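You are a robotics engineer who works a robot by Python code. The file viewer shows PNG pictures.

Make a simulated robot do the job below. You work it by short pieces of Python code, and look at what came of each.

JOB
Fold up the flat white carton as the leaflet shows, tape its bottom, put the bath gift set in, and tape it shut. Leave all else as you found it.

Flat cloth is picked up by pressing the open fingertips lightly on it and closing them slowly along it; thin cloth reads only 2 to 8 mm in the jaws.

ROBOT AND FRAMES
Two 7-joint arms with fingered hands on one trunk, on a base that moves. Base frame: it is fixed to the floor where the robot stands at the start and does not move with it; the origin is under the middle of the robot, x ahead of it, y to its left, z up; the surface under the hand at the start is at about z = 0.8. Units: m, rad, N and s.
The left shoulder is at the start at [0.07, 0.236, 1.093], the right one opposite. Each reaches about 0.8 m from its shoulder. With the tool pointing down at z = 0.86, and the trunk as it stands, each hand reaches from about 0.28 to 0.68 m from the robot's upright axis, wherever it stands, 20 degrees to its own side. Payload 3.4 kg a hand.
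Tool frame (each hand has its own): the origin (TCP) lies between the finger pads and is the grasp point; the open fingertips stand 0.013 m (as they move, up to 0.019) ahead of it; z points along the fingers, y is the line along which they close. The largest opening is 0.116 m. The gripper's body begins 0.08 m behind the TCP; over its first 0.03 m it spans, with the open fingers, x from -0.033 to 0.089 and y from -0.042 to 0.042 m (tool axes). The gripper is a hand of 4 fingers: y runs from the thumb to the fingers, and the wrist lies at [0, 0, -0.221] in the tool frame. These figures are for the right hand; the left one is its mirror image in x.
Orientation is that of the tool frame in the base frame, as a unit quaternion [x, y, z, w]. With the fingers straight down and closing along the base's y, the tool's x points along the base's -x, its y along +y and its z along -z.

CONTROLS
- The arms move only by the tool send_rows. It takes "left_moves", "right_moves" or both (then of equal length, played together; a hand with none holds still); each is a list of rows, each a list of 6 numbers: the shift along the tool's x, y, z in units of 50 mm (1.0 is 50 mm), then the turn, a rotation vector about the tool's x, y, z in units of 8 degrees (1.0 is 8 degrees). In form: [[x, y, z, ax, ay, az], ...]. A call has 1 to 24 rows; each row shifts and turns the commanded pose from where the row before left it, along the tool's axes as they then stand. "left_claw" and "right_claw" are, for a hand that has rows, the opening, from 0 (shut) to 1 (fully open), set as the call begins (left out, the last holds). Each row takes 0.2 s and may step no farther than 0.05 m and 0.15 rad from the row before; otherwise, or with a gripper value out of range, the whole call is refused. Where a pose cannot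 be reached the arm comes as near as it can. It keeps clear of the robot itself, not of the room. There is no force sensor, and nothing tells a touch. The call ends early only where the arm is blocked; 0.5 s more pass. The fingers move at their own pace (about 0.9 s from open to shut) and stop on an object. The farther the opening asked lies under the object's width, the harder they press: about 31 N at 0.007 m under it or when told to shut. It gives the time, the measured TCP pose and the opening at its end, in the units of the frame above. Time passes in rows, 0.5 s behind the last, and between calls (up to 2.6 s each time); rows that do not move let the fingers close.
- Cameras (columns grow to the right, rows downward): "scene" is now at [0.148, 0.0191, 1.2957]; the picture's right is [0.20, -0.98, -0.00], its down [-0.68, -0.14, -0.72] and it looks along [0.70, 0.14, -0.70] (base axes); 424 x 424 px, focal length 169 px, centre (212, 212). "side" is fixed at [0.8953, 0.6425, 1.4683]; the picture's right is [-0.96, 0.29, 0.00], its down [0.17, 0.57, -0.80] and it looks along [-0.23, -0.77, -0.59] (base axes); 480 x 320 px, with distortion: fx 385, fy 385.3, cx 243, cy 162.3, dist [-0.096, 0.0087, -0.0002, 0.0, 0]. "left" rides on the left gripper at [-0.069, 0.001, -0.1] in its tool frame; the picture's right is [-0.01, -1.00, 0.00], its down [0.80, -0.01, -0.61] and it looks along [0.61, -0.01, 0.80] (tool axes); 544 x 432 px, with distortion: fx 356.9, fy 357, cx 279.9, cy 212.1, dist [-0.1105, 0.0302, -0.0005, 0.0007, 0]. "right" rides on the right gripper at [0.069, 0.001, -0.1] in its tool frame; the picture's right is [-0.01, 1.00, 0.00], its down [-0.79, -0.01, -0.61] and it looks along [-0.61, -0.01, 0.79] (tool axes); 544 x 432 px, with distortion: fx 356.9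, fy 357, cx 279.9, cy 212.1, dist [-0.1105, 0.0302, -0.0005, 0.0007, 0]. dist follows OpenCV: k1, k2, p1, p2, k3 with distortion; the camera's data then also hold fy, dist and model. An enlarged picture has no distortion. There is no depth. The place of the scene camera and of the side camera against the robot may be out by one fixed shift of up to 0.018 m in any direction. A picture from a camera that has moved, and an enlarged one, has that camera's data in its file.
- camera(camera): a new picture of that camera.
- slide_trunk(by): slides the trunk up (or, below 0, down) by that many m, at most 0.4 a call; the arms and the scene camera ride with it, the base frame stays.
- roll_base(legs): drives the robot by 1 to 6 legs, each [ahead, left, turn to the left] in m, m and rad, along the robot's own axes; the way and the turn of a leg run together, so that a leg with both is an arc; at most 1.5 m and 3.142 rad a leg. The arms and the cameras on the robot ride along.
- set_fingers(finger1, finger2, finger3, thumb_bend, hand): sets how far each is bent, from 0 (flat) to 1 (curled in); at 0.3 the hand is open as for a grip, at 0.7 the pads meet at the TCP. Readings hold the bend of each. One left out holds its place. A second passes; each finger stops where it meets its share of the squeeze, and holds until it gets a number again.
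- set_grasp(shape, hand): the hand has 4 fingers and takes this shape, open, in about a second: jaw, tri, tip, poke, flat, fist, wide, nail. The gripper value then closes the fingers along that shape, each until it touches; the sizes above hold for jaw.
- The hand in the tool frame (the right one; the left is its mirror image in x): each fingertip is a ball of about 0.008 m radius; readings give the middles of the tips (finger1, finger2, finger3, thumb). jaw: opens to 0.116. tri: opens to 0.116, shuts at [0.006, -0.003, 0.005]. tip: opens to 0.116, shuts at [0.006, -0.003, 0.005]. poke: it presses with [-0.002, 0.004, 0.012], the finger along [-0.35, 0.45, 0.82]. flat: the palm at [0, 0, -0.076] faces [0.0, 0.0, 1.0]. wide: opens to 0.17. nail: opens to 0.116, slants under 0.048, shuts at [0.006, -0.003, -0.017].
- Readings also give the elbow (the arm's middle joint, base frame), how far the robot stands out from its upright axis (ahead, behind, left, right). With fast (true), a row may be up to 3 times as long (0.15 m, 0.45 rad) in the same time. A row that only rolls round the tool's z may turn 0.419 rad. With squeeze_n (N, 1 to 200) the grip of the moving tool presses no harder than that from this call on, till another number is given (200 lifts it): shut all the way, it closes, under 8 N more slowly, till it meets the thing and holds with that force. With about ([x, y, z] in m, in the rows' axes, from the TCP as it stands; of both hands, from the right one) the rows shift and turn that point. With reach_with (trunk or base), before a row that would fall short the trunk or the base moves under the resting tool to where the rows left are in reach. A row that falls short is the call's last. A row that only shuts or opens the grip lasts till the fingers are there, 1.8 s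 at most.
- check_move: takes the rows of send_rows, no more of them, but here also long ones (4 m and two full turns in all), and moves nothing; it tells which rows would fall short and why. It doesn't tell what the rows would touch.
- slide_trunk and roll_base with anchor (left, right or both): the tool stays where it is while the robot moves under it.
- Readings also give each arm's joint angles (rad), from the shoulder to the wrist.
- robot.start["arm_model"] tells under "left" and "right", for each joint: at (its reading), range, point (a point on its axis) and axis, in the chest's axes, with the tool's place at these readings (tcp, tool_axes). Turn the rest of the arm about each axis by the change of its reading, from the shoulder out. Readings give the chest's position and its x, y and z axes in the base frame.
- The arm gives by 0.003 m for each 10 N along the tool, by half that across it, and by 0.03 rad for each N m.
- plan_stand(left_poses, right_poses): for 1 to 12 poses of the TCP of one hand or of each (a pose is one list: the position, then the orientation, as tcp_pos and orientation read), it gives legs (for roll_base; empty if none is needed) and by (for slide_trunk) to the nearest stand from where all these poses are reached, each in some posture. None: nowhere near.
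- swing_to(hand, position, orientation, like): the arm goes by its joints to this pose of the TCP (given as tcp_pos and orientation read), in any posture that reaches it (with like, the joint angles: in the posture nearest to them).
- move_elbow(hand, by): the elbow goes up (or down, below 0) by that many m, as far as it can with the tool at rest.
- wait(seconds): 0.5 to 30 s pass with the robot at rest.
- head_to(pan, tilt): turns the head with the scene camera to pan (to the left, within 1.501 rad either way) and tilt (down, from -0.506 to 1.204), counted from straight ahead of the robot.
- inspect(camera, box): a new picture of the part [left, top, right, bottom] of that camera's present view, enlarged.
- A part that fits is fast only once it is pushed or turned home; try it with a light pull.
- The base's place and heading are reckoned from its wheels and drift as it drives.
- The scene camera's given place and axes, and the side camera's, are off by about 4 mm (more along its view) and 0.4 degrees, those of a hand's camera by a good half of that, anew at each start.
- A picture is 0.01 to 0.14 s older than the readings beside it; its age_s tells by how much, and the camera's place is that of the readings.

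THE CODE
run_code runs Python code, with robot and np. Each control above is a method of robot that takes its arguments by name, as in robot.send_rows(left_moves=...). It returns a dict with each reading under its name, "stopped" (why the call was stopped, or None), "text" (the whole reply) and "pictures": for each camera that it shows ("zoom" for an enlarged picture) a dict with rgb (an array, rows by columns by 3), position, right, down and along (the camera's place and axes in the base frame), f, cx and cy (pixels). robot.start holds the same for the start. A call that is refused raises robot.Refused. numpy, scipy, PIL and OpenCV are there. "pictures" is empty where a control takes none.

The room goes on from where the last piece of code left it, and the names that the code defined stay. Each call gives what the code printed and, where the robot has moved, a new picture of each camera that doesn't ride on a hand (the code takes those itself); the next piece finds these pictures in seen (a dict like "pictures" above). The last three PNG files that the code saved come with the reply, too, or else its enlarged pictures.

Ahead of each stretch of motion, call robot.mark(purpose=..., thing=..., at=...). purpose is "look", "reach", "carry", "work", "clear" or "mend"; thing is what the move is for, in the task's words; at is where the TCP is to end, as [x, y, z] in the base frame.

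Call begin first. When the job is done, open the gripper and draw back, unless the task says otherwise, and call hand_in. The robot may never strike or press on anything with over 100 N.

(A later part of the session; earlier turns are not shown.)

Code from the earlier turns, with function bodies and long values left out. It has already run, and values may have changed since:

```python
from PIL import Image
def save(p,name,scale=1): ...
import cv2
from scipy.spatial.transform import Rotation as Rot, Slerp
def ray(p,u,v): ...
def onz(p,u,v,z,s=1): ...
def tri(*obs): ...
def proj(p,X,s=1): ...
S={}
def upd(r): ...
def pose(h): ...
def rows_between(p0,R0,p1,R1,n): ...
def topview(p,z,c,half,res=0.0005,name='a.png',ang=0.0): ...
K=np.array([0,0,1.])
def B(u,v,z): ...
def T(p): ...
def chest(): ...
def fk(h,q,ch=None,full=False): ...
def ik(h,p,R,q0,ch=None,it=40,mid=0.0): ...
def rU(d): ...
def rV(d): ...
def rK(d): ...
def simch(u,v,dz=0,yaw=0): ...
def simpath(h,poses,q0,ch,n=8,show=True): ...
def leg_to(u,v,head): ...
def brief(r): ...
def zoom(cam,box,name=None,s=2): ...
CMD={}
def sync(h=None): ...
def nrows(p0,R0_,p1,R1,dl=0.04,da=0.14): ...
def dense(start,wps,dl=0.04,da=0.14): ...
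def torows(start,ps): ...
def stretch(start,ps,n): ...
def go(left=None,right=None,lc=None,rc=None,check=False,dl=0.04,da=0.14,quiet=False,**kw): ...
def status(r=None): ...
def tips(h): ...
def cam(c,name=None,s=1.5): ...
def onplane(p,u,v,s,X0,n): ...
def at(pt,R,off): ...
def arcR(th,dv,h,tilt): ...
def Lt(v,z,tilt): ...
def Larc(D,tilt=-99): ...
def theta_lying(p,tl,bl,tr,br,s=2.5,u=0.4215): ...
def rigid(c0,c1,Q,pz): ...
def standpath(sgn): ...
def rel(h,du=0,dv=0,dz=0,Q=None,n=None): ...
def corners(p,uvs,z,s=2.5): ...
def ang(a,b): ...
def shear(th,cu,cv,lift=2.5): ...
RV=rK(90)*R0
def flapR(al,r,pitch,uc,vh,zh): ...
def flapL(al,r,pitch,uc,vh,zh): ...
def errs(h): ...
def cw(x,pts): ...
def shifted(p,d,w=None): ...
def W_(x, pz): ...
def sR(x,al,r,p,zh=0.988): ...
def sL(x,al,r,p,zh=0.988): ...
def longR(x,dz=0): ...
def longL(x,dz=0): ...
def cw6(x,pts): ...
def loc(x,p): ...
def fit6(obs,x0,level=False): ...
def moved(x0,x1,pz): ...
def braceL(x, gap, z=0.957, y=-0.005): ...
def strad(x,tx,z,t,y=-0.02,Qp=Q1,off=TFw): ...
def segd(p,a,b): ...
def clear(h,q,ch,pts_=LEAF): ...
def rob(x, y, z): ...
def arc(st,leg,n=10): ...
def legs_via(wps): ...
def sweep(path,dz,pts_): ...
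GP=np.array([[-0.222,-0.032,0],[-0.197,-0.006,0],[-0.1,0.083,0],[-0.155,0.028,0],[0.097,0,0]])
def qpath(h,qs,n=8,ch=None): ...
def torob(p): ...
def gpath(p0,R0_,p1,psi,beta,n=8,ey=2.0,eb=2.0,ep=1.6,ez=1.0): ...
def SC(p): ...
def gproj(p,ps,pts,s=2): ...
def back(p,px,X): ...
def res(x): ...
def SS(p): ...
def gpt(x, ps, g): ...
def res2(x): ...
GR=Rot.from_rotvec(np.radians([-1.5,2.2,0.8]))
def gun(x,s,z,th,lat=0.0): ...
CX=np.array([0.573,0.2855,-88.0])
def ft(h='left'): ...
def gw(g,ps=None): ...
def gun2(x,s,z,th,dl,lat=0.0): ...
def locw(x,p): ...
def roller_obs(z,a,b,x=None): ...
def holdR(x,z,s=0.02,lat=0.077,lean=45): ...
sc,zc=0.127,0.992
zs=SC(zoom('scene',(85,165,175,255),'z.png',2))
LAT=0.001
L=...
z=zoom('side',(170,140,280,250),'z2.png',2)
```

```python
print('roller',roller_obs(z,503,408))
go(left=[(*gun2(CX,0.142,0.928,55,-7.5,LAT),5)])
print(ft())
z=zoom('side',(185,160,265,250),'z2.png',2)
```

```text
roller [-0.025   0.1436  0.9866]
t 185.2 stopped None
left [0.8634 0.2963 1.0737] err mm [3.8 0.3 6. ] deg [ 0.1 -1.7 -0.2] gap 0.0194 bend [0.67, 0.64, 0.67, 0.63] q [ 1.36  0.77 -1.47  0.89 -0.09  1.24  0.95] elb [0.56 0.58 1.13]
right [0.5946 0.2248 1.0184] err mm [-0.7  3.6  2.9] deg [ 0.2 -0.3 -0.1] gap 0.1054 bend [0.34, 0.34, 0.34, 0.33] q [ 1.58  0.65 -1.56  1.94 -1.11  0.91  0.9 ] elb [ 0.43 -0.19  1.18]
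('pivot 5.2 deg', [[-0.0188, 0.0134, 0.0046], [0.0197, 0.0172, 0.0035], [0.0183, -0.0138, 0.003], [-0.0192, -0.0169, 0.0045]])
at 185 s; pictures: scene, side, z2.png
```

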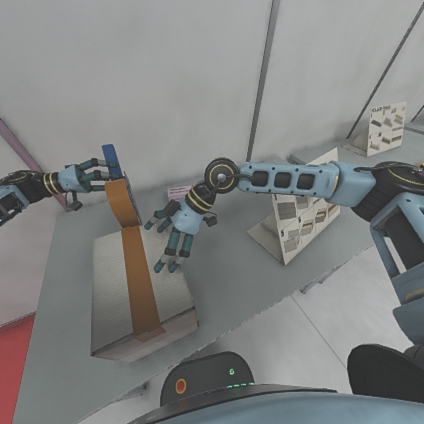

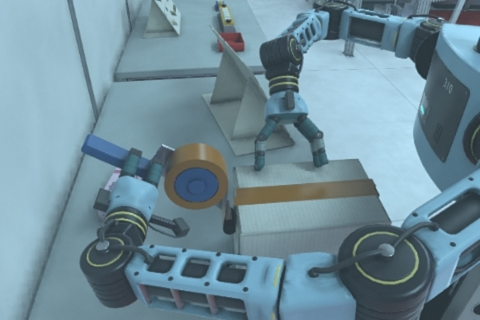

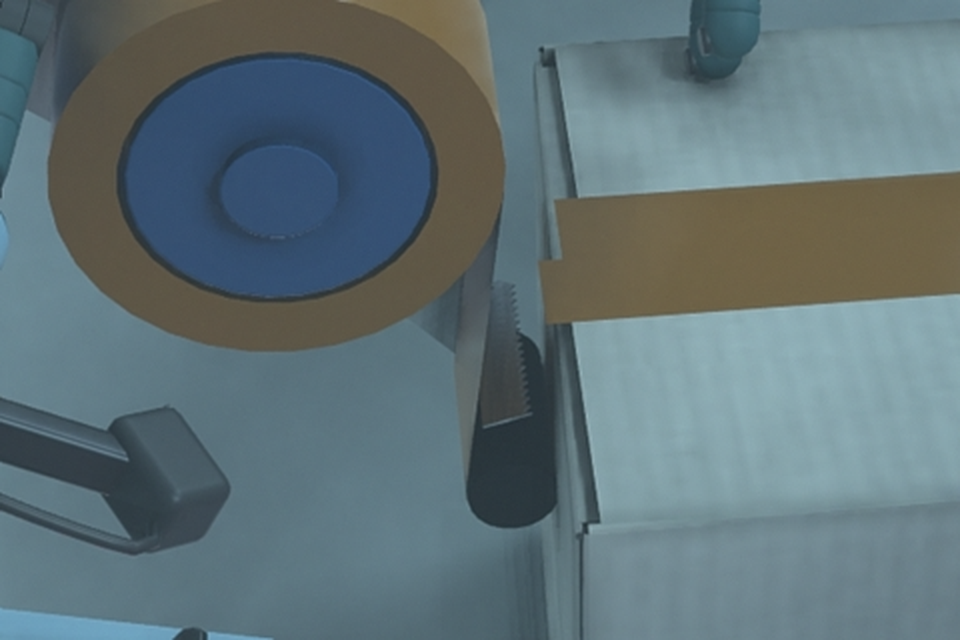

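```python
print('roller',roller_obs(z,512,495),'blade',roller_obs(z,532,414))
a=np.asarray(z['rgb']).astype(float)[110:270,245:305]
a=np.clip((a-a.mean((0,1)))*2.5+128,0,255).astype(np.uint8)
Image.fromarray(cv2.resize(a,None,fx=14,fy=5,interpolation=cv2.INTER_CUBIC)).save('a.png')
print(proj(SS(z),cw(CX,[(-0.022,0.131,0.988),(0.024,0.129,0.988),(-0.022,0.131,0.94),(0.024,0.129,0.94)]),2))
```

```text
roller [-0.025   0.1427  0.9377] blade [-0.025   0.1375  0.9663]
[[556.7277 340.7316]
 [545.4963 219.498 ]
 [555.7076 476.6837]
 [544.96   353.3544]]
at 185 s; pictures: a.png
```

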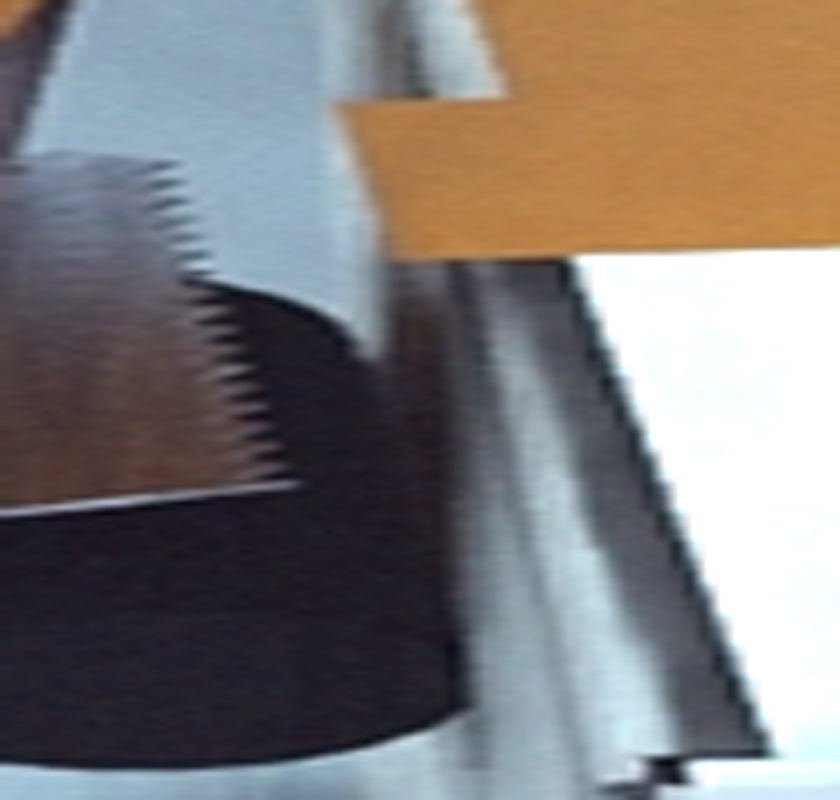

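```python
L=[(*gun2(CX,0.142,0.923,50,-7.5,LAT),1),(*gun2(CX,0.142,0.925,43,-7.5,LAT),1),(*gun2(CX,0.1425,0.927,36,-7.5,LAT),1),(*gun2(CX,0.144,0.929,29,-7.5,LAT),2)]
go(left=L)
print(ft())
z=zoom('side',(185,160,265,250),'z2.png',2)
```

```text
t 186.9 stopped None
left [0.7891 0.2943 1.1244] err mm [3.4 0.8 6.4] deg [ 0.1 -1.7 -0.1] gap 0.0194 bend [0.67, 0.64, 0.67, 0.63] q [ 1.37  1.1  -1.41  1.5  -0.13  0.95  0.63] elb [0.51 0.66 1.14]
right [0.5943 0.2244 1.0181] err mm [-1.   3.3  2.6] deg [ 0.2  0.  -0.2] gap 0.1041 bend [0.34, 0.34, 0.34, 0.35] q [ 1.58  0.65 -1.56  1.93 -1.1   0.92  0.9 ] elb [ 0.43 -0.19  1.17]
('pivot 5.6 deg', [[-0.0194, 0.0127, 0.0027], [0.0197, 0.0172, 0.0035], [0.0183, -0.0138, 0.003], [-0.0177, -0.0167, 0.0037]])
at 187 s; pictures: scene, side, z2.png
```

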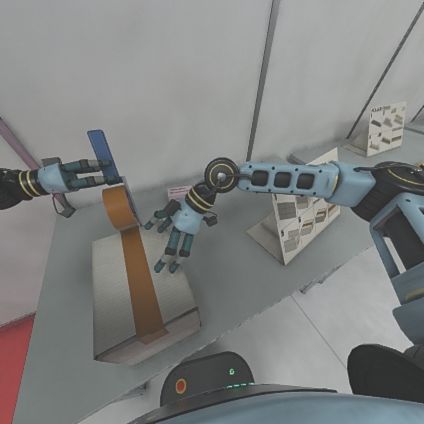

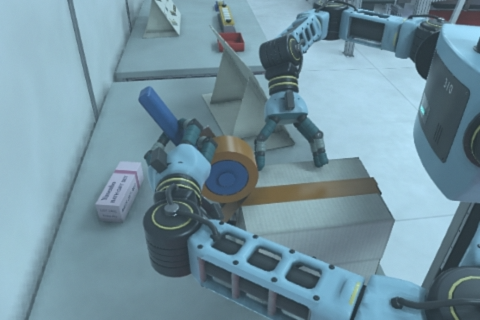

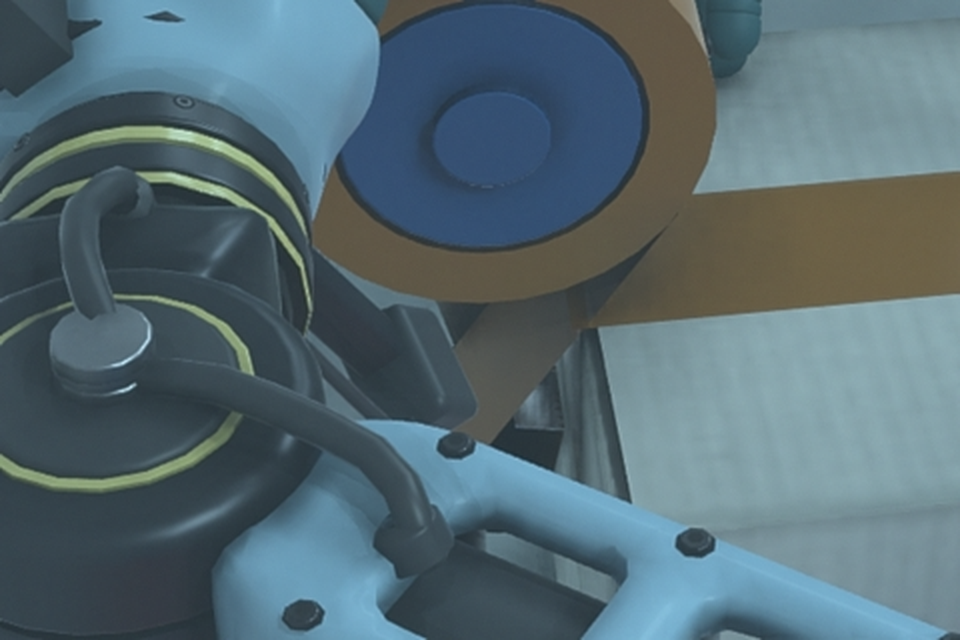

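```python
robot.mark(purpose='clear',thing='tape gun',at=gun2(CX,0.19,0.94,42,0)[0].tolist())
L=[(*gun2(CX,0.146,0.931,32,0,LAT),2),(*gun2(CX,0.19,0.94,42,0,LAT),3)]
go(left=L)
print(ft())
z=zoom('side',(150,140,290,270),'z2.png',2)
zs=SC(zoom('scene',(60,160,230,380),'z.png',2))
```

```text
t 188.6 stopped None
left [0.8759 0.2959 1.115 ] err mm [ 3.5 -0.6  6.4] deg [ 0.  -0.8 -0.2] gap 0.019 bend [0.66, 0.65, 0.66, 0.63] q [ 1.42  0.73 -1.42  0.82 -0.15  1.26  0.71] elb [0.57 0.58 1.14]
right [0.5938 0.2235 1.0178] err mm [-1.4  2.3  2.3] deg [ 0.1 -0.1 -0.1] gap 0.1052 bend [0.34, 0.34, 0.34, 0.34] q [ 1.58  0.65 -1.56  1.93 -1.1   0.92  0.9 ] elb [ 0.43 -0.19  1.17]
('pivot 3.1 deg', [[-0.019, 0.0143, 0.0046], [0.0189, 0.0161, 0.0038], [0.019, -0.014, 0.0042], [-0.0192, -0.0163, 0.0043]])
at 189 s; pictures: scene, side, z2.png, z.png
```

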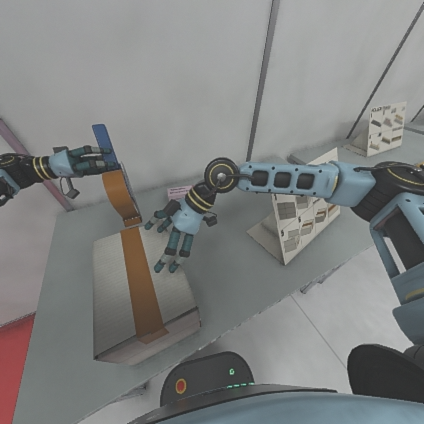

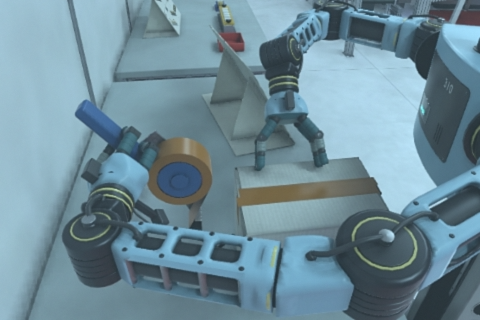

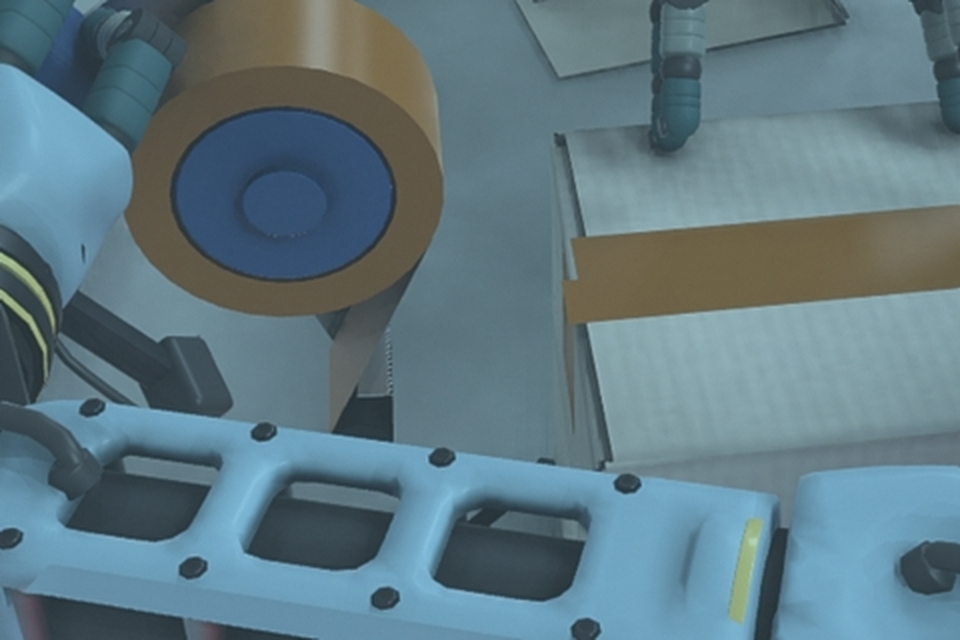

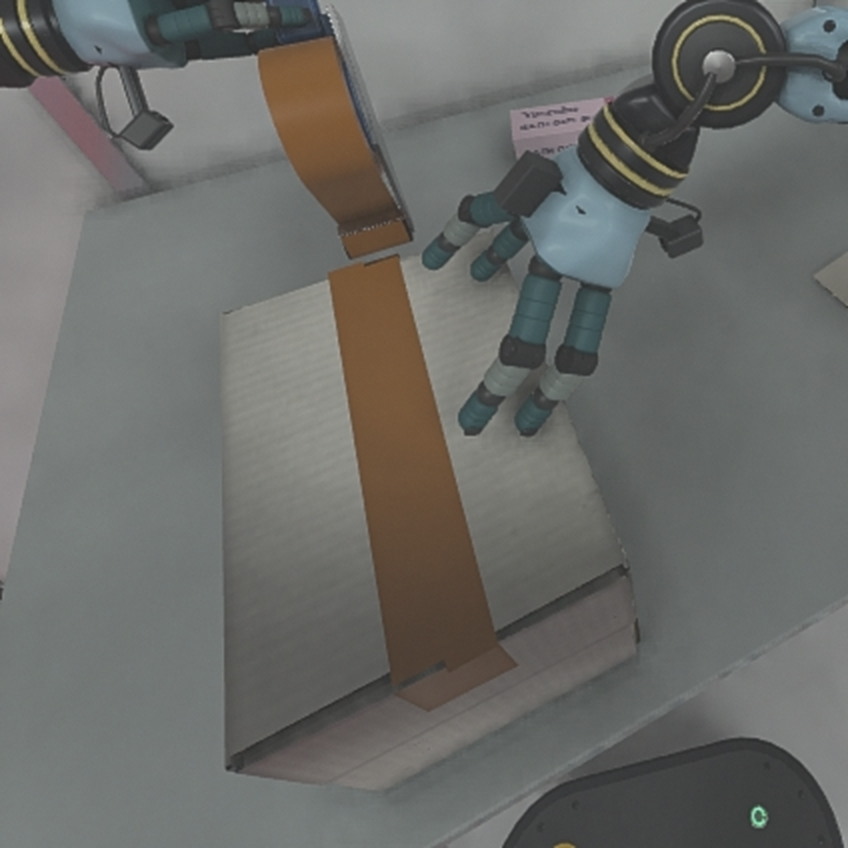

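```python
sync('left')
f=[((-0.093,-0.131,0.993),(226,770)),((0.093,-0.131,0.993),(629,571)),((-0.093,0.131,0.993),(221,313)),((0.09,-0.1335,0.895),(640,617)),((0.085,-0.1335,0.801),(636,660))]
x6=fit6([(zs,2,f)],np.r_[CX,0,0,0],level=True)
for a in [(226,770),(629,571),(221,313),(393,681),(496,633),(329,274),(398,256)]: print(T(onz(zs,*a,0.994,2)))
print('table left edge',T(onz(zs,85,212,0.8,2)),T(onz(zs,3,590,0.8,2)),'front',T(onz(zs,420,845,0.8,2)),T(onz(zs,845,590,0.8,2)))
def lying(u,v,z,nose):
    a=-B(np.cos(np.radians(nose)),np.sin(np.radians(nose)),0);c=-K
    return (B(u,v,z),Rot.from_matrix(np.c_[a,np.cross(c,a),c])*GR.inv())
GD=lying(0.81,0.36,0.834,68)
L=[gun(CX,0.23,0.93,15,-0.05),(B(0.82,0.35,0.99),Slerp([0,1],Rot.concatenate([gun(CX,0.23,0.93,15)[1],GD[1]]))(0.62)),(GD[0]+[0,0,0.035],GD[1])]
for p,R in dense(CMD['left'],L)[::2]:
    g=np.array([T(x) for x in p+R.apply(GP)]);print(np.round(T(p),2),'umin %.2f zmin %.2f'%(g[:,0].min(),g[:,2].min()),np.round(g[0],2))
simpath('left',L+[GD],S['left_joint angles'],chest())
```

```text
[  0.5676   0.2814 -86.8038  -0.0004  -0.0005  -0.0003] [-0.3  5.8  1.4 -5.7  6.4 -0.5 -4.7  2.7 -1.4 -5. ]
[0.4333 0.3663 0.994 ]
[0.4394 0.1829 0.994 ]
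[0.693  0.3848 0.994 ]
[0.4381 0.2979 0.994 ]
[0.4386 0.2506 0.994 ]
[0.7009 0.3166 0.994 ]
[0.6996 0.2697 0.994 ]
table left edge [1.0986 0.6406 0.8   ] [0.6618 0.6168 0.8   ] front [0.3984 0.3432 0.8   ] [0.4162 0.0266 0.8   ]
[0.86 0.31 1.12] umin 0.74 zmin 0.92 [0.76 0.31 0.92]
[0.84 0.33 1.13] umin 0.72 zmin 0.91 [0.78 0.34 0.91]
[0.82 0.35 1.11] umin 0.72 zmin 0.89 [0.8  0.38 0.89]
[0.82 0.35 1.08] umin 0.73 zmin 0.87 [0.82 0.43 0.87]
[0.82 0.35 1.04] umin 0.73 zmin 0.86 [0.84 0.48 0.86]
[0.82 0.35 1.01] umin 0.75 zmin 0.87 [0.87 0.52 0.87]
[0.82 0.35 0.97] umin 0.75 zmin 0.87 [0.89 0.54 0.87]
[0.81 0.36 0.92] umin 0.76 zmin 0.87 [0.91 0.56 0.87]
[0.81 0.36 0.87] umin 0.77 zmin 0.87 [0.92 0.56 0.88]
left [0.8222 0.3458 1.13  ] q [ 1.34  1.06 -1.32  1.25 -0.17  1.15  0.31] err 0.000 elbow [0.52 0.65 1.14]
left [0.82 0.35 0.99] q [ 1.64  0.81 -1.66  1.14 -0.98  1.36  0.31] err 0.000 elbow [0.56 0.59 1.18]
left [0.81  0.36  0.869] q [ 1.64  0.62 -1.94  1.27 -1.46  1.27  0.46] err 0.000 elbow [0.58 0.55 1.17]
left [0.81  0.36  0.834] q [ 1.58  0.59 -1.96  1.23 -1.48  1.2   0.46] err 0.000 elbow [0.58 0.54 1.16]
at 189 s; pictures: none, as the robot has not moved
```

```python
CX=np.array([0.568,0.283,-86.8])
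def clampP(h,x,gap,z=0.922,y=0.0,roll=0):
    sg=1 if h=='right' else -1
    Q=rK(x[2]+90)*rV(roll)*rU(90*sg)*RV
    return (cw(x,(sg*(0.0935+0.008+gap),y,z))[0]-Q.apply([0,0,0.005]),Q)
def flip(h,gap,u1=0.615,v1=0.283,zt=1.01,yaw1=-90,uf=0.59,n=24,ang=180):
    out=[]
    for i in range(1,n+1):
        t=i/n;x=[u1,v1,CX[2]+(yaw1-CX[2])*t];out.append(clampP(h,x,gap,zt,0,ang*t))
    return out
for ch in (chest(),simch(0.204,0.247,0.0,-11.6)):
  for h,q0 in(('left',[1.58,0.59,-1.96,1.23,-1.48,1.2,0.46]),('right',S['right_joint angles'])):
    fl=flip(h,-0.003)
    simpath(h,[clampP(h,CX,0.03),clampP(h,[0.615,0.283,-86.8],0,1.01),fl[7],fl[15],fl[23],clampP(h,[0.59,0.283,-90],0,0.872,0,180)],q0,ch)
```

```text
left [0.5604 0.4193 0.922 ] q [ 1.06  1.65 -1.96  1.91  0.19  1.15 -0.97] err 0.000 elbow [0.37 0.73 1.16]
left [0.6091 0.3893 1.01  ] q [ 1.19  1.71 -1.76  2.04  0.13  1.02 -0.62] err 0.000 elbow [0.37 0.73 1.17]
left [0.6111 0.3864 1.01  ] q [ 1.12  1.68 -1.68  2.03  0.13  1.03  0.43] err 0.000 elbow [0.37 0.73 1.17]
left [0.6131 0.3865 1.01  ] q [ 1.06  1.67 -1.61  2.    0.13  1.05  1.48] err 0.000 elbow [0.38 0.73 1.17]
left [0.615  0.3865 1.01  ] q [ 1.01  1.65 -1.56  1.98  0.12  1.07  2.54] err 0.000 elbow [0.38 0.73 1.16]
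left [0.59   0.3895 0.872 ] q [ 0.82  1.38 -1.74  1.69  0.21  1.15  2.15] err 0.000 elbow [0.43 0.71 1.11]
right [0.5756 0.1467 0.922 ] q [ 0.72  0.82 -1.23  1.6  -0.42  1.08 -0.32] err 0.000 elbow [ 0.33 -0.21  1.02]
right [0.6209 0.1767 1.01  ] q [ 0.92  0.74 -1.21  1.63 -0.42  1.01 -0.08] err 0.000 elbow [ 0.37 -0.2   1.04]
right [0.6189 0.1796 1.01  ] q [ 1.09  0.78 -1.44  1.66 -0.23  0.93  0.83] err 0.000 elbow [ 0.38 -0.21  1.07]
right [0.6169 0.1795 1.01  ] q [ 1.26  0.8  -1.67  1.69 -0.02  0.89  1.72] err 0.000 elbow [ 0.39 -0.22  1.1 ]
right [0.615  0.1795 1.01  ] q [ 1.44  0.79 -1.9   1.72  0.2   0.87  2.61] err 0.000 elbow [ 0.4  -0.22  1.13]
right [0.59   0.1765 0.872 ] q [ 1.14  0.67 -1.93  1.45  0.19  0.99  2.34] err 0.000 elbow [ 0.4  -0.19  1.06]
left [0.5604 0.4193 0.922 ] q [ 1.31  1.86 -1.97  2.1   0.05  1.1  -0.67] err 0.000 elbow [0.32 0.74 1.1 ]
left [0.6091 0.3893 1.01  ] q [ 1.41  1.81 -1.72  2.15  0.05  0.99 -0.33] err 0.000 elbow [0.33 0.74 1.1 ]
left [0.6111 0.3864 1.01  ] q [ 1.27  1.79 -1.6   2.13  0.08  1.    0.69] err 0.000 elbow [0.34 0.74 1.1 ]
left [0.6131 0.3865 1.01  ] q [ 1.15  1.77 -1.48  2.11  0.1   1.02  1.72] err 0.000 elbow [0.35 0.74 1.11]
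left [0.615  0.3865 1.01  ] q [ 1.04  1.75 -1.37  2.09  0.12  1.04  2.76] err 0.000 elbow [0.36 0.74 1.11]
left [0.59   0.3895 0.872 ] q [ 0.86  1.56 -1.61  1.91  0.16  1.08  2.33] err 0.000 elbow [0.39 0.73 1.07]
right [0.5756 0.1467 0.922 ] q [ 0.83  0.91 -1.19  1.76 -0.39  1.03 -0.16] err 0.000 elbow [ 0.33 -0.22  0.97]
right [0.6209 0.1767 1.01  ] q [ 1.05  0.78 -1.17  1.71 -0.4   0.98  0.08] err 0.000 elbow [ 0.37 -0.21  1.  ]
right [0.6189 0.1796 1.01  ] q [ 1.23  0.83 -1.4   1.74 -0.2   0.91  0.99] err 0.000 elbow [ 0.38 -0.22  1.03]
right [0.6169 0.1795 1.01  ] q [ 1.42  0.85 -1.64  1.77 -0.    0.87  1.89] err 0.000 elbow [ 0.38 -0.22  1.06]
right [0.615  0.1795 1.01  ] q [ 1.62  0.84 -1.89  1.8   0.22  0.85  2.76] err 0.000 elbow [ 0.38 -0.22  1.1 ]
right [0.59   0.1765 0.872 ] q [ 1.32  0.78 -1.96  1.66  0.21  0.91  2.45] err 0.000 elbow [ 0.39 -0.21  1.03]
at 189 s; pictures: none, as the robot has not moved
```

```python
zl=SC(zoom('scene',(230,150,350,275),'z.png',2))
zg2=zoom('side',(190,40,310,165),'z2.png',2)
```

```text
at 189 s; pictures: z.png, z2.png
```

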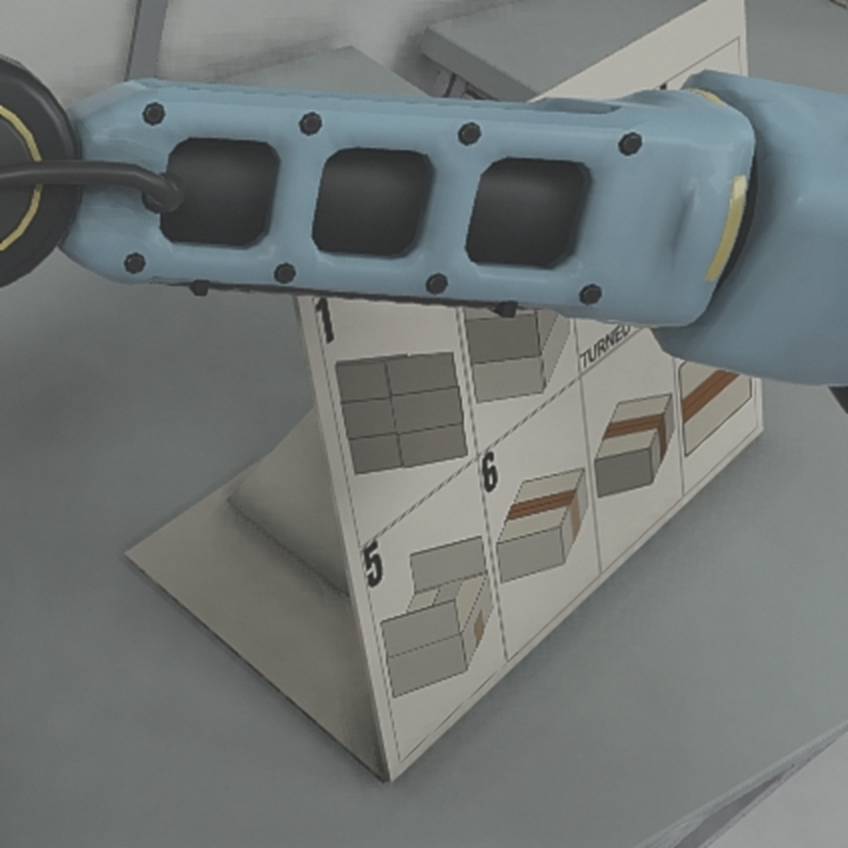

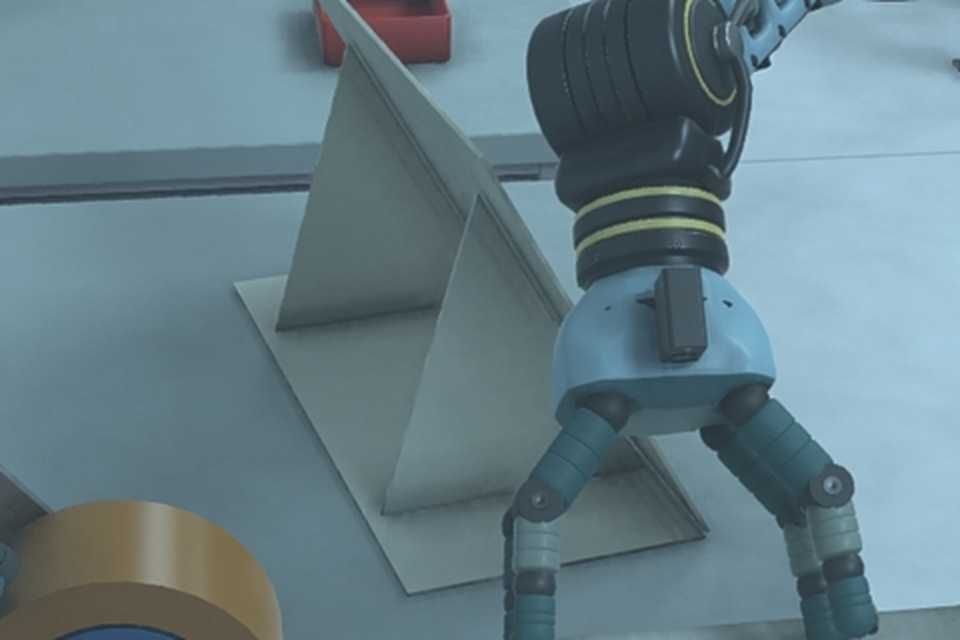

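```python
b0=onz(zl,388,781,0.803,2);b1=onz(zl,124,553,0.802,2);print(T(b0),T(b1),T(onz(SS(zg2),706,537,0.803,2)),T(onz(SS(zg2),408,594,0.802,2)))
nrm=np.cross(b1-b0,K);nrm/=np.linalg.norm(nrm)
e1=onplane(zl,298,296,2,b0,nrm);print(T(e1),T(onplane(SS(zg2),481,156,2,b0,nrm)))
top=b0+(e1-b0)*(1.07-b0[2])/(e1[2]-b0[2]);print(T(top))
br=onz(zl,763,432,0.803,2);print(T(br))
LEAF2=[b0+(top-b0)*s+(br-b0)*w for s in np.linspace(0,1,15) for w in(0,0.1,0.2,0.35,0.5,0.75,1)]
for nm,ch in (('here',chest()),('left',simch(0.19,0.32,0.072,0)),('left+10',simch(0.19,0.32,0.072,10)),('back',simch(0.14,0.31,0.072,0))):
  for y in(0,-0.03):
    q=S['right_joint angles'];o=[]
    for ps in [clampP('right',CX,0.012,y=y),clampP('right',CX,-0.003,y=y),clampP('right',[0.615,0.32,-86.8],0,1.01,y),clampP('right',[0.615,0.32,-90],0,1.01,y,180),clampP('right',[0.59,0.32,-90],0.02,0.872,-y,180)]:
        q=simpath('right',[ps],q,ch,show=False);o.append(round(float(clear('right',q,ch,LEAF2)),3))
    print(nm,y,o,np.round(q,2))
```

```text
[ 0.5029 -0.1558  0.803 ] [ 0.6876 -0.1056  0.802 ] [ 0.4884 -0.151   0.803 ] [ 0.6715 -0.105   0.802 ]
[ 0.6334 -0.1203  1.0423] [ 0.635  -0.1199  1.0612]
[ 0.6485 -0.1162  1.07  ]
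[ 0.611  -0.5647  0.803 ]
here 0 [0.063, 0.074, 0.086, 0.091, 0.072] [ 1.15  0.63 -1.96  1.46  0.23  0.95  2.31]
here -0.03 [0.074, 0.085, 0.097, 0.105, 0.065] [ 1.17  0.54 -1.96  1.31  0.25  1.02  2.35]
left 0 [0.069, 0.081, 0.096, 0.114, 0.122] [ 0.05  0.04  0.3   1.53 -1.54  1.88 -3.  ]
left -0.03 [0.078, 0.091, 0.106, 0.121, 0.129] [ 0.16  0.07  0.28  1.4  -1.55  1.85 -3.  ]
left+10 0 [0.068, 0.08, 0.094, 0.114, 0.122] [-0.07  0.02  0.54  1.66 -1.51  1.93 -3.  ]
left+10 -0.03 [0.077, 0.089, 0.106, 0.097, 0.006] [ 2.95  2.57 -2.57  1.71 -1.13  1.56 -3.  ]
back 0 [0.072, 0.084, 0.1, 0.105, 0.093] [ 1.09  0.88 -1.85  1.3   0.19  1.17  2.37]
back -0.03 [0.079, 0.093, 0.109, 0.121, 0.126] [ 0.34  0.1   0.2   1.16 -1.56  1.79 -3.  ]
at 189 s; pictures: none, as the robot has not moved
```

```python
GD=lying(0.81,0.39,0.834,62)
g1=gun(CX,0.25,0.93,15,-0.05)
L=[g1,(B(0.83,0.37,0.99),Slerp([0,1],Rot.concatenate([g1[1],GD[1]]))(0.62)),(GD[0]+[0,0,0.05],GD[1]),(GD[0]+[0,0,0.012],GD[1],2)]
robot.mark(purpose='carry',thing='tape gun',at=GD[0].tolist())
Rr=[rel('right',dz=0.012,n=4),rel('right',dv=-0.055,dz=0.012,n=6)]
go(left=L,right=Rr,dl=0.045)
sync('right')
print(ft())
z=zoom('side',(90,170,250,320),'z2.png',2)
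pl=cam('left','l.png',1.5)
print(proj(SS(z),[gw((0,0,-0.025)),gw((0.109,0.06,-0.029))],2),T(gw((0,0,0.031))))
```

```text
t 194.2 stopped None
left [0.8094 0.3898 0.8454] err mm [-0.6 -0.2 -0.6] deg [ 0.1  0.2 -0.2] gap 0.0185 bend [0.65, 0.65, 0.66, 0.64] q [ 1.62  0.7  -1.98  1.31 -1.48  1.21  0.32] elb [0.58 0.57 1.17]
right [0.5944 0.1675 1.0284] err mm [-0.8  1.4  0.9] deg [ 0.1  0.2 -0.1] gap 0.1055 bend [0.34, 0.34, 0.34, 0.34] q [ 1.56  0.81 -1.51  1.97 -1.03  1.02  0.78] elb [ 0.4  -0.22  1.17]
('pivot 1.1 deg', [[-0.0187, 0.0154, 0.0034], [0.0189, 0.0161, 0.0038], [0.019, -0.014, 0.0042], [-0.0193, -0.0148, 0.0039]])
[[138.507  933.3328]
 [464.9911 709.6996]] [0.9309 0.5501 0.8127]
at 194 s; pictures: scene, side, z2.png, l.png
```

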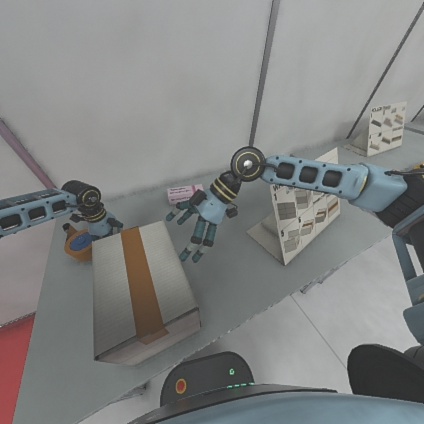

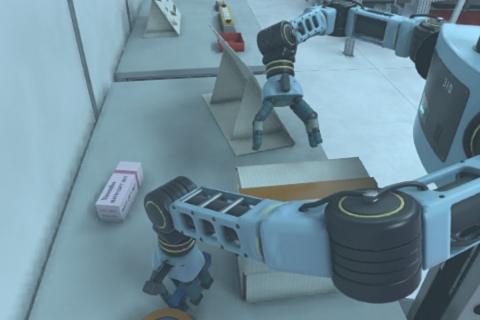

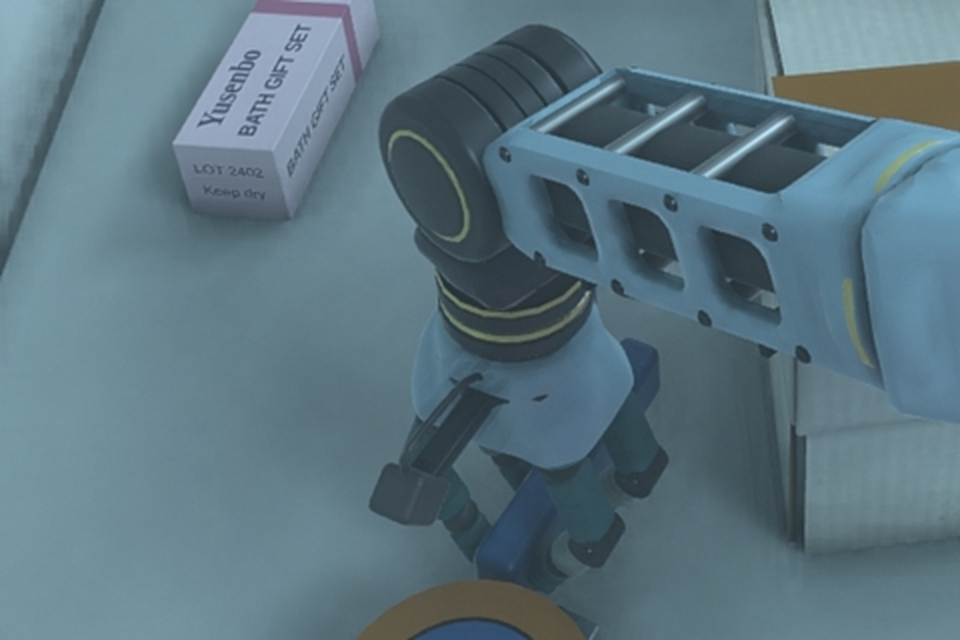

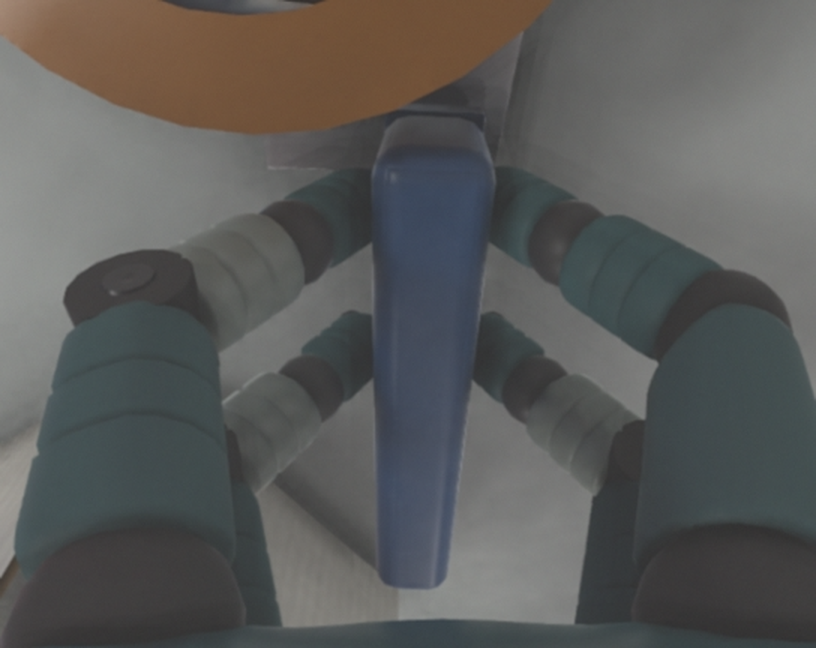

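```python
go(left=[(*GD,2)],quiet=True)
robot.mark(purpose='clear',thing='tape gun',at=(GD[0]+[0,0,0.07]).tolist())
go(left=[(*GD,1)],lc=0.42)
GUN1=pose('left');pl6=cam('left','l.png',1.5)
TU=np.array([-0.019,0,0.005])
def pushR(x,gap,lean,z=0.941):
    Q=rK(x[2]+90)*rU(lean)*RV
    return (cw(x,(0.0935+0.008+gap,0,z))[0]-Q.apply(TU),Q)
CT=np.array([0.568,0.335,-88.0])
cl=clampP('left',CT,0.012)
mid=Slerp([0,1],Rot.concatenate([GD[1],cl[1]]))
L=[(GD[0]+[0,0,0.06],GD[1],2),(B(0.77,0.44,0.94),mid(0.25)),(B(0.66,0.49,0.95),mid(0.7)),cl]
Rr=[(*pushR(CX,0.015,50,1.0),6),(*pushR(CX,0.006,55),6)]
simpath('left',[w[:2] for w in L],S['left_joint angles'],chest())
go(left=L,right=Rr,check=True)
```

```text
t 196.4 stopped None
left [0.8092 0.3905 0.8338] err mm [-0.8  0.5 -0.2] deg [ 0.1 -0.2 -0.2] gap 0.0492 bend [0.54, 0.54, 0.54, 0.52] q [ 1.6   0.69 -1.98  1.3  -1.49  1.18  0.32] elb [0.57 0.56 1.16]
right [0.5945 0.1663 1.0271] err mm [ 0.  -1.2 -1.3] deg [0. 0. 0.] gap 0.1055 bend [0.34, 0.34, 0.34, 0.34] q [ 1.56  0.82 -1.51  1.96 -1.03  1.02  0.78] elb [ 0.39 -0.22  1.17]
left [0.81  0.39  0.894] q [ 1.7   0.72 -1.95  1.33 -1.45  1.3   0.31] err 0.000 elbow [0.57 0.57 1.19]
left [0.77 0.44 0.94] q [ 1.71  1.11 -1.82  1.5  -1.16  1.28  0.13] err 0.000 elbow [0.51 0.66 1.18]
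left [0.66 0.49 0.95] q [ 1.49  1.62 -1.85  1.65 -0.43  1.25 -0.36] err 0.000 elbow [0.39 0.73 1.16]
left [0.5639 0.4534 0.922 ] q [ 1.31  1.67 -2.19  1.8   0.13  1.27 -0.9 ] err 0.000 elbow [0.37 0.73 1.15]
15 rows: every row is in reach
left fingertips at the last pose, as now bent (base frame): [[0.609, 0.335, 0.902], [0.609, 0.335, 0.94], [0.672, 0.325, 0.94], [0.674, 0.324, 0.902]]
right fingertips at the last pose, as now bent (base frame): [[0.535, 0.046, 0.909], [0.537, 0.068, 0.94], [0.658, 0.05, 0.941], [0.654, 0.029, 0.91]]
at 196 s; pictures: scene, side, l.png
```

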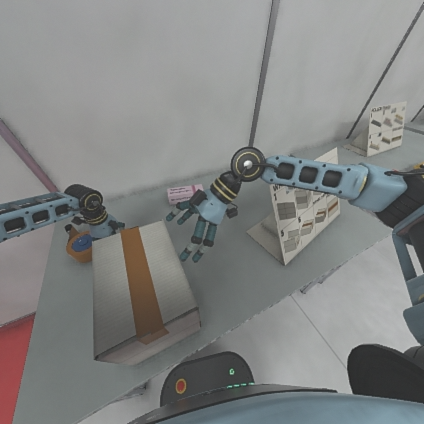

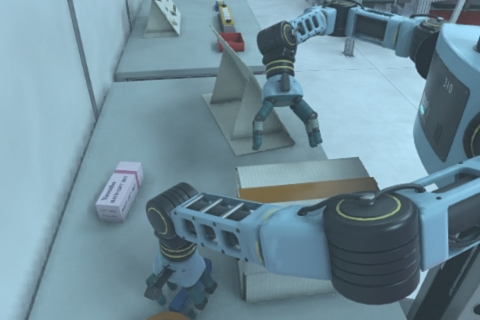

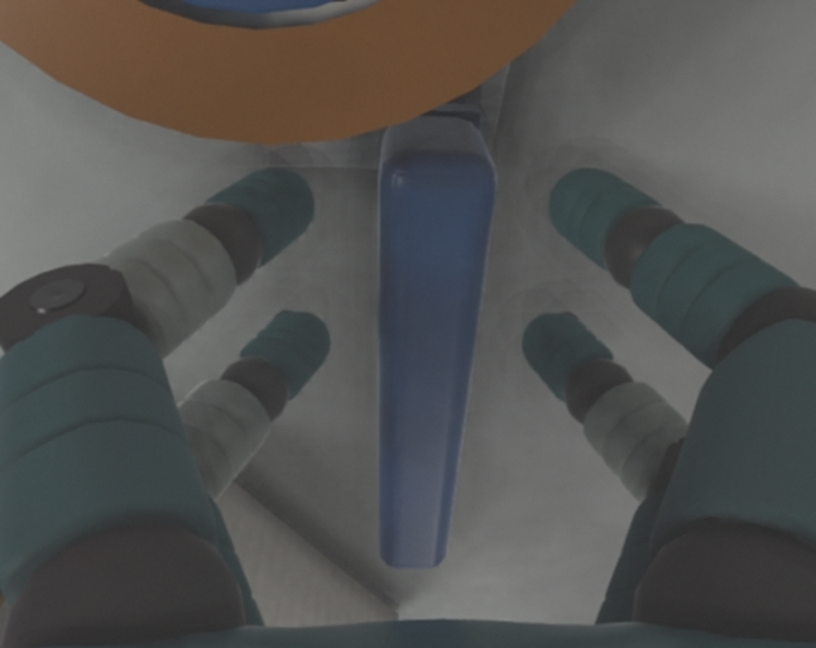

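```python
robot.mark(purpose='reach',thing='carton',at=clampP('right',CT,0)[0].tolist())
go(left=L,right=Rr,lc=1.0,rc=1.0,quiet=True)
Rr=[(*pushR(CX+[0,0.012,0],0,65),2),(*pushR((CX+CT)/2+[0,0.006,0],0,78),2),(*clampP('right',CT,0.0),3)]
go(right=Rr)
zs=SC(zoom('scene',(20,180,260,400),'z.png',2))
z=zoom('side',(200,130,440,320),'z2.png',2)
```

```text
t 203.0 stopped None
left [0.5614 0.4531 0.9214] err mm [-2.4 -0.3 -0.6] deg [ 0.  -0.3 -0. ] gap 0.1157 bend [0.3, 0.3, 0.3, 0.3] q [ 1.34  1.69 -2.21  1.82  0.11  1.26 -0.91] elb [0.36 0.73 1.15]
right [0.5723 0.2283 0.9206] err mm [ 0.5 -0.2 -1.4] deg [ 0.  -0.3 -0.1] gap 0.116 bend [0.29, 0.3, 0.3, 0.28] q [ 0.72  0.68 -1.28  1.68 -0.49  0.85 -0.28] elb [ 0.35 -0.18  1.  ]
at 203 s; pictures: scene, side, z.png, z2.png
```

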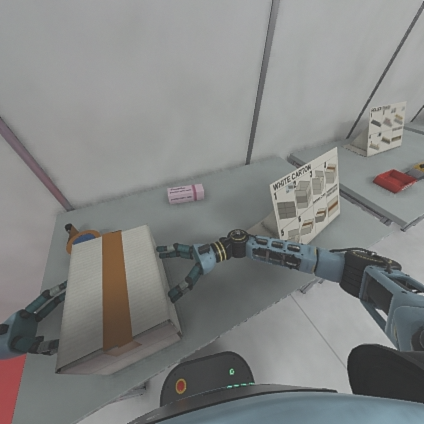

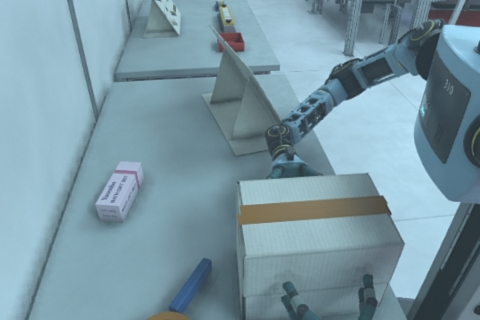

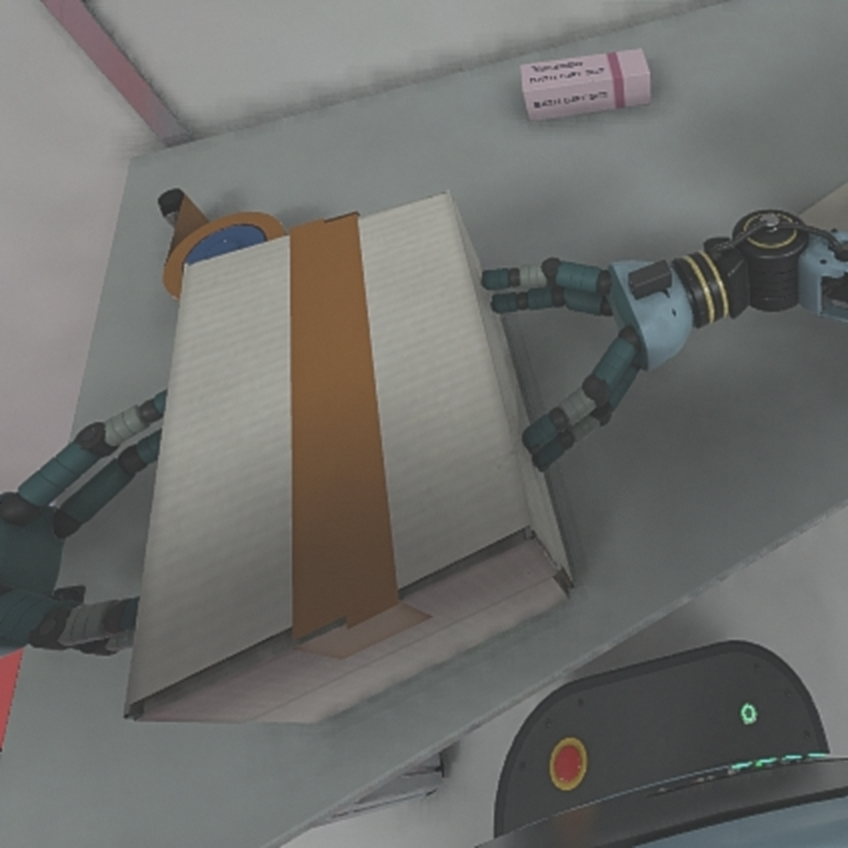

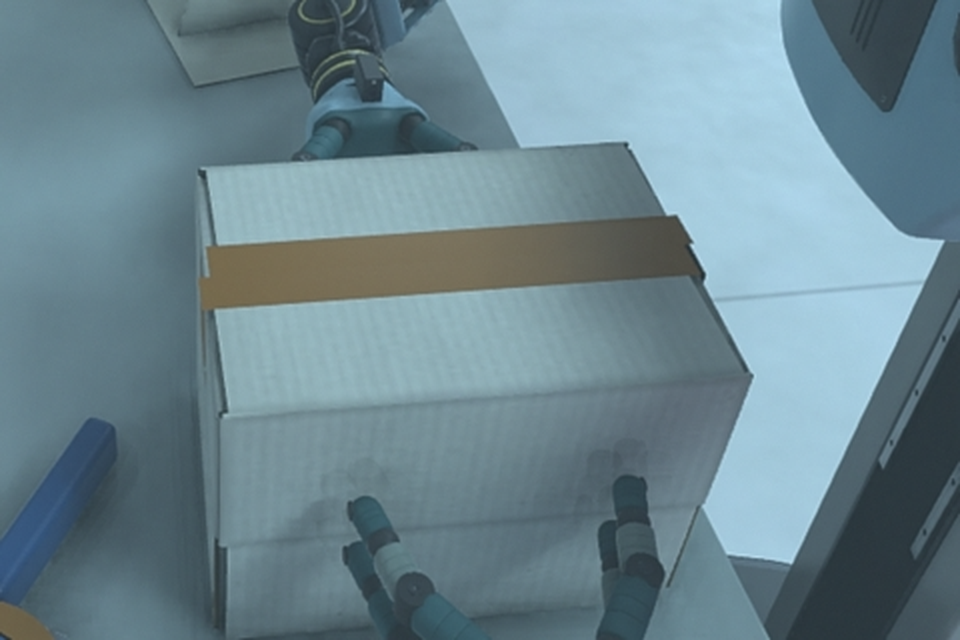

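```python
f=[((-0.093,-0.131,0.993),(127,716)),((0.093,-0.131,0.993),(531,532)),((-0.093,0.131,0.993),(185,264)),((0.093,0.131,0.993),(448,192))]
x6=fit6([(zs,2,f)],np.r_[CT,0,0,0],level=True)
robot.mark(purpose='carry',thing='carton',at=clampP('right',[0.585,0.335,-90],0,0.872)[0].tolist())
go(left=[(*clampP('left',CT,-0.005),3)],right=[(*clampP('right',CT,-0.003),3)])
print(tips('left'),tips('right'))
```

```text
[  0.5733   0.336  -88.4108  -0.0086   0.0015   0.0008] [-1.1  1.8 -1.7 -7.8  4.9  4.5  1.4 -1.6]
t 204.1 stopped None
left [0.5627 0.4393 0.9205] err mm [-1.8  2.8 -1.5] deg [ 0.1 -0.3 -0.1] gap 0.1158 bend [0.3, 0.3, 0.3, 0.3] q [ 1.34  1.68 -2.2   1.86  0.12  1.22 -0.92] elb [0.37 0.73 1.15]
right [0.5716 0.2304 0.9211] err mm [ 0.  -1.1 -0.9] deg [-0.1 -0.4 -0.2] gap 0.116 bend [0.29, 0.3, 0.3, 0.27] q [ 0.72  0.68 -1.28  1.68 -0.49  0.84 -0.28] elb [ 0.35 -0.18  1.  ]
[[0.497  0.4327 0.9011]
 [0.496  0.433  0.9381]
 [0.6287 0.4375 0.9403]
 [0.6288 0.4361 0.9018]] [[0.5048 0.2331 0.9016]
 [0.5053 0.2327 0.9399]
 [0.6373 0.2369 0.9408]
 [0.6374 0.2375 0.9033]]
at 204 s; pictures: scene, side
```

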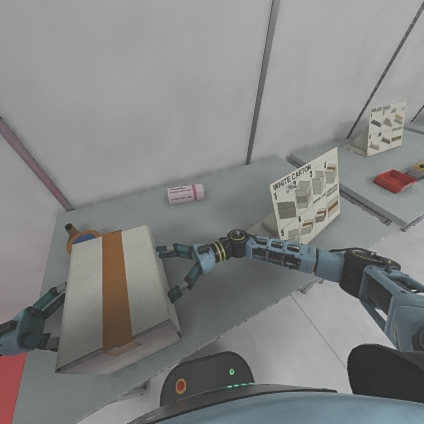

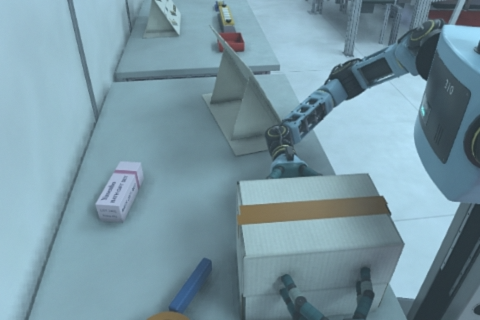

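```python
CF=np.array([0.585,0.335,-90.0])
keys=np.array([[0,0.568,0.922],[0,0.572,0.945],[15,0.60,0.985],[45,0.62,1.01],[90,0.62,1.0],[135,0.615,0.975],[165,0.60,0.925],[180,0.585,0.888]])
def fl(h,gap):
    out=[clampP(h,CT,gap)+(1,)]
    for k0,k1 in zip(keys[:-1],keys[1:]):
        n=max(int(np.ceil((k1[0]-k0[0])/8.2)),2)
        for t in np.linspace(0,1,n+1)[1:]:
            r_,u,z_=k0+(k1-k0)*t
            out.append(clampP(h,[u,0.335,CT[2]+(CF[2]-CT[2])*r_/180],gap,z_,0,r_)+(1,))
    return out
L=fl('left',-0.006);Rr=fl('right',-0.004)
go(left=L,right=Rr,check=True)
go(left=L[:3],right=Rr[:3])
z=zoom('side',(200,100,440,320),'z2.png',2)
```

```text
27 rows: every row is in reach
left fingertips at the last pose, as now bent (base frame): [[0.723, 0.295, 0.906], [0.724, 0.295, 0.868], [0.593, 0.321, 0.868], [0.593, 0.32, 0.906]]
right fingertips at the last pose, as now bent (base frame): [[0.686, 0.104, 0.907], [0.685, 0.104, 0.869], [0.556, 0.13, 0.868], [0.556, 0.13, 0.906]]
t 205.4 stopped None
left [0.5674 0.4389 0.9421] err mm [-1.1  3.5 -2.9] deg [ 0.1 -0.4  0. ] gap 0.115 bend [0.29, 0.29, 0.3, 0.31] q [ 1.35  1.73 -2.14  1.91  0.08  1.21 -0.83] elb [0.35 0.73 1.16]
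right [0.5758 0.2301 0.9446] err mm [ 0.2 -2.4 -0.4] deg [-0.1 -0.3 -0.1] gap 0.115 bend [0.29, 0.3, 0.3, 0.31] q [ 0.76  0.7  -1.27  1.73 -0.49  0.82 -0.22] elb [ 0.35 -0.18  1.01]
at 205 s; pictures: scene, side, z2.png
```

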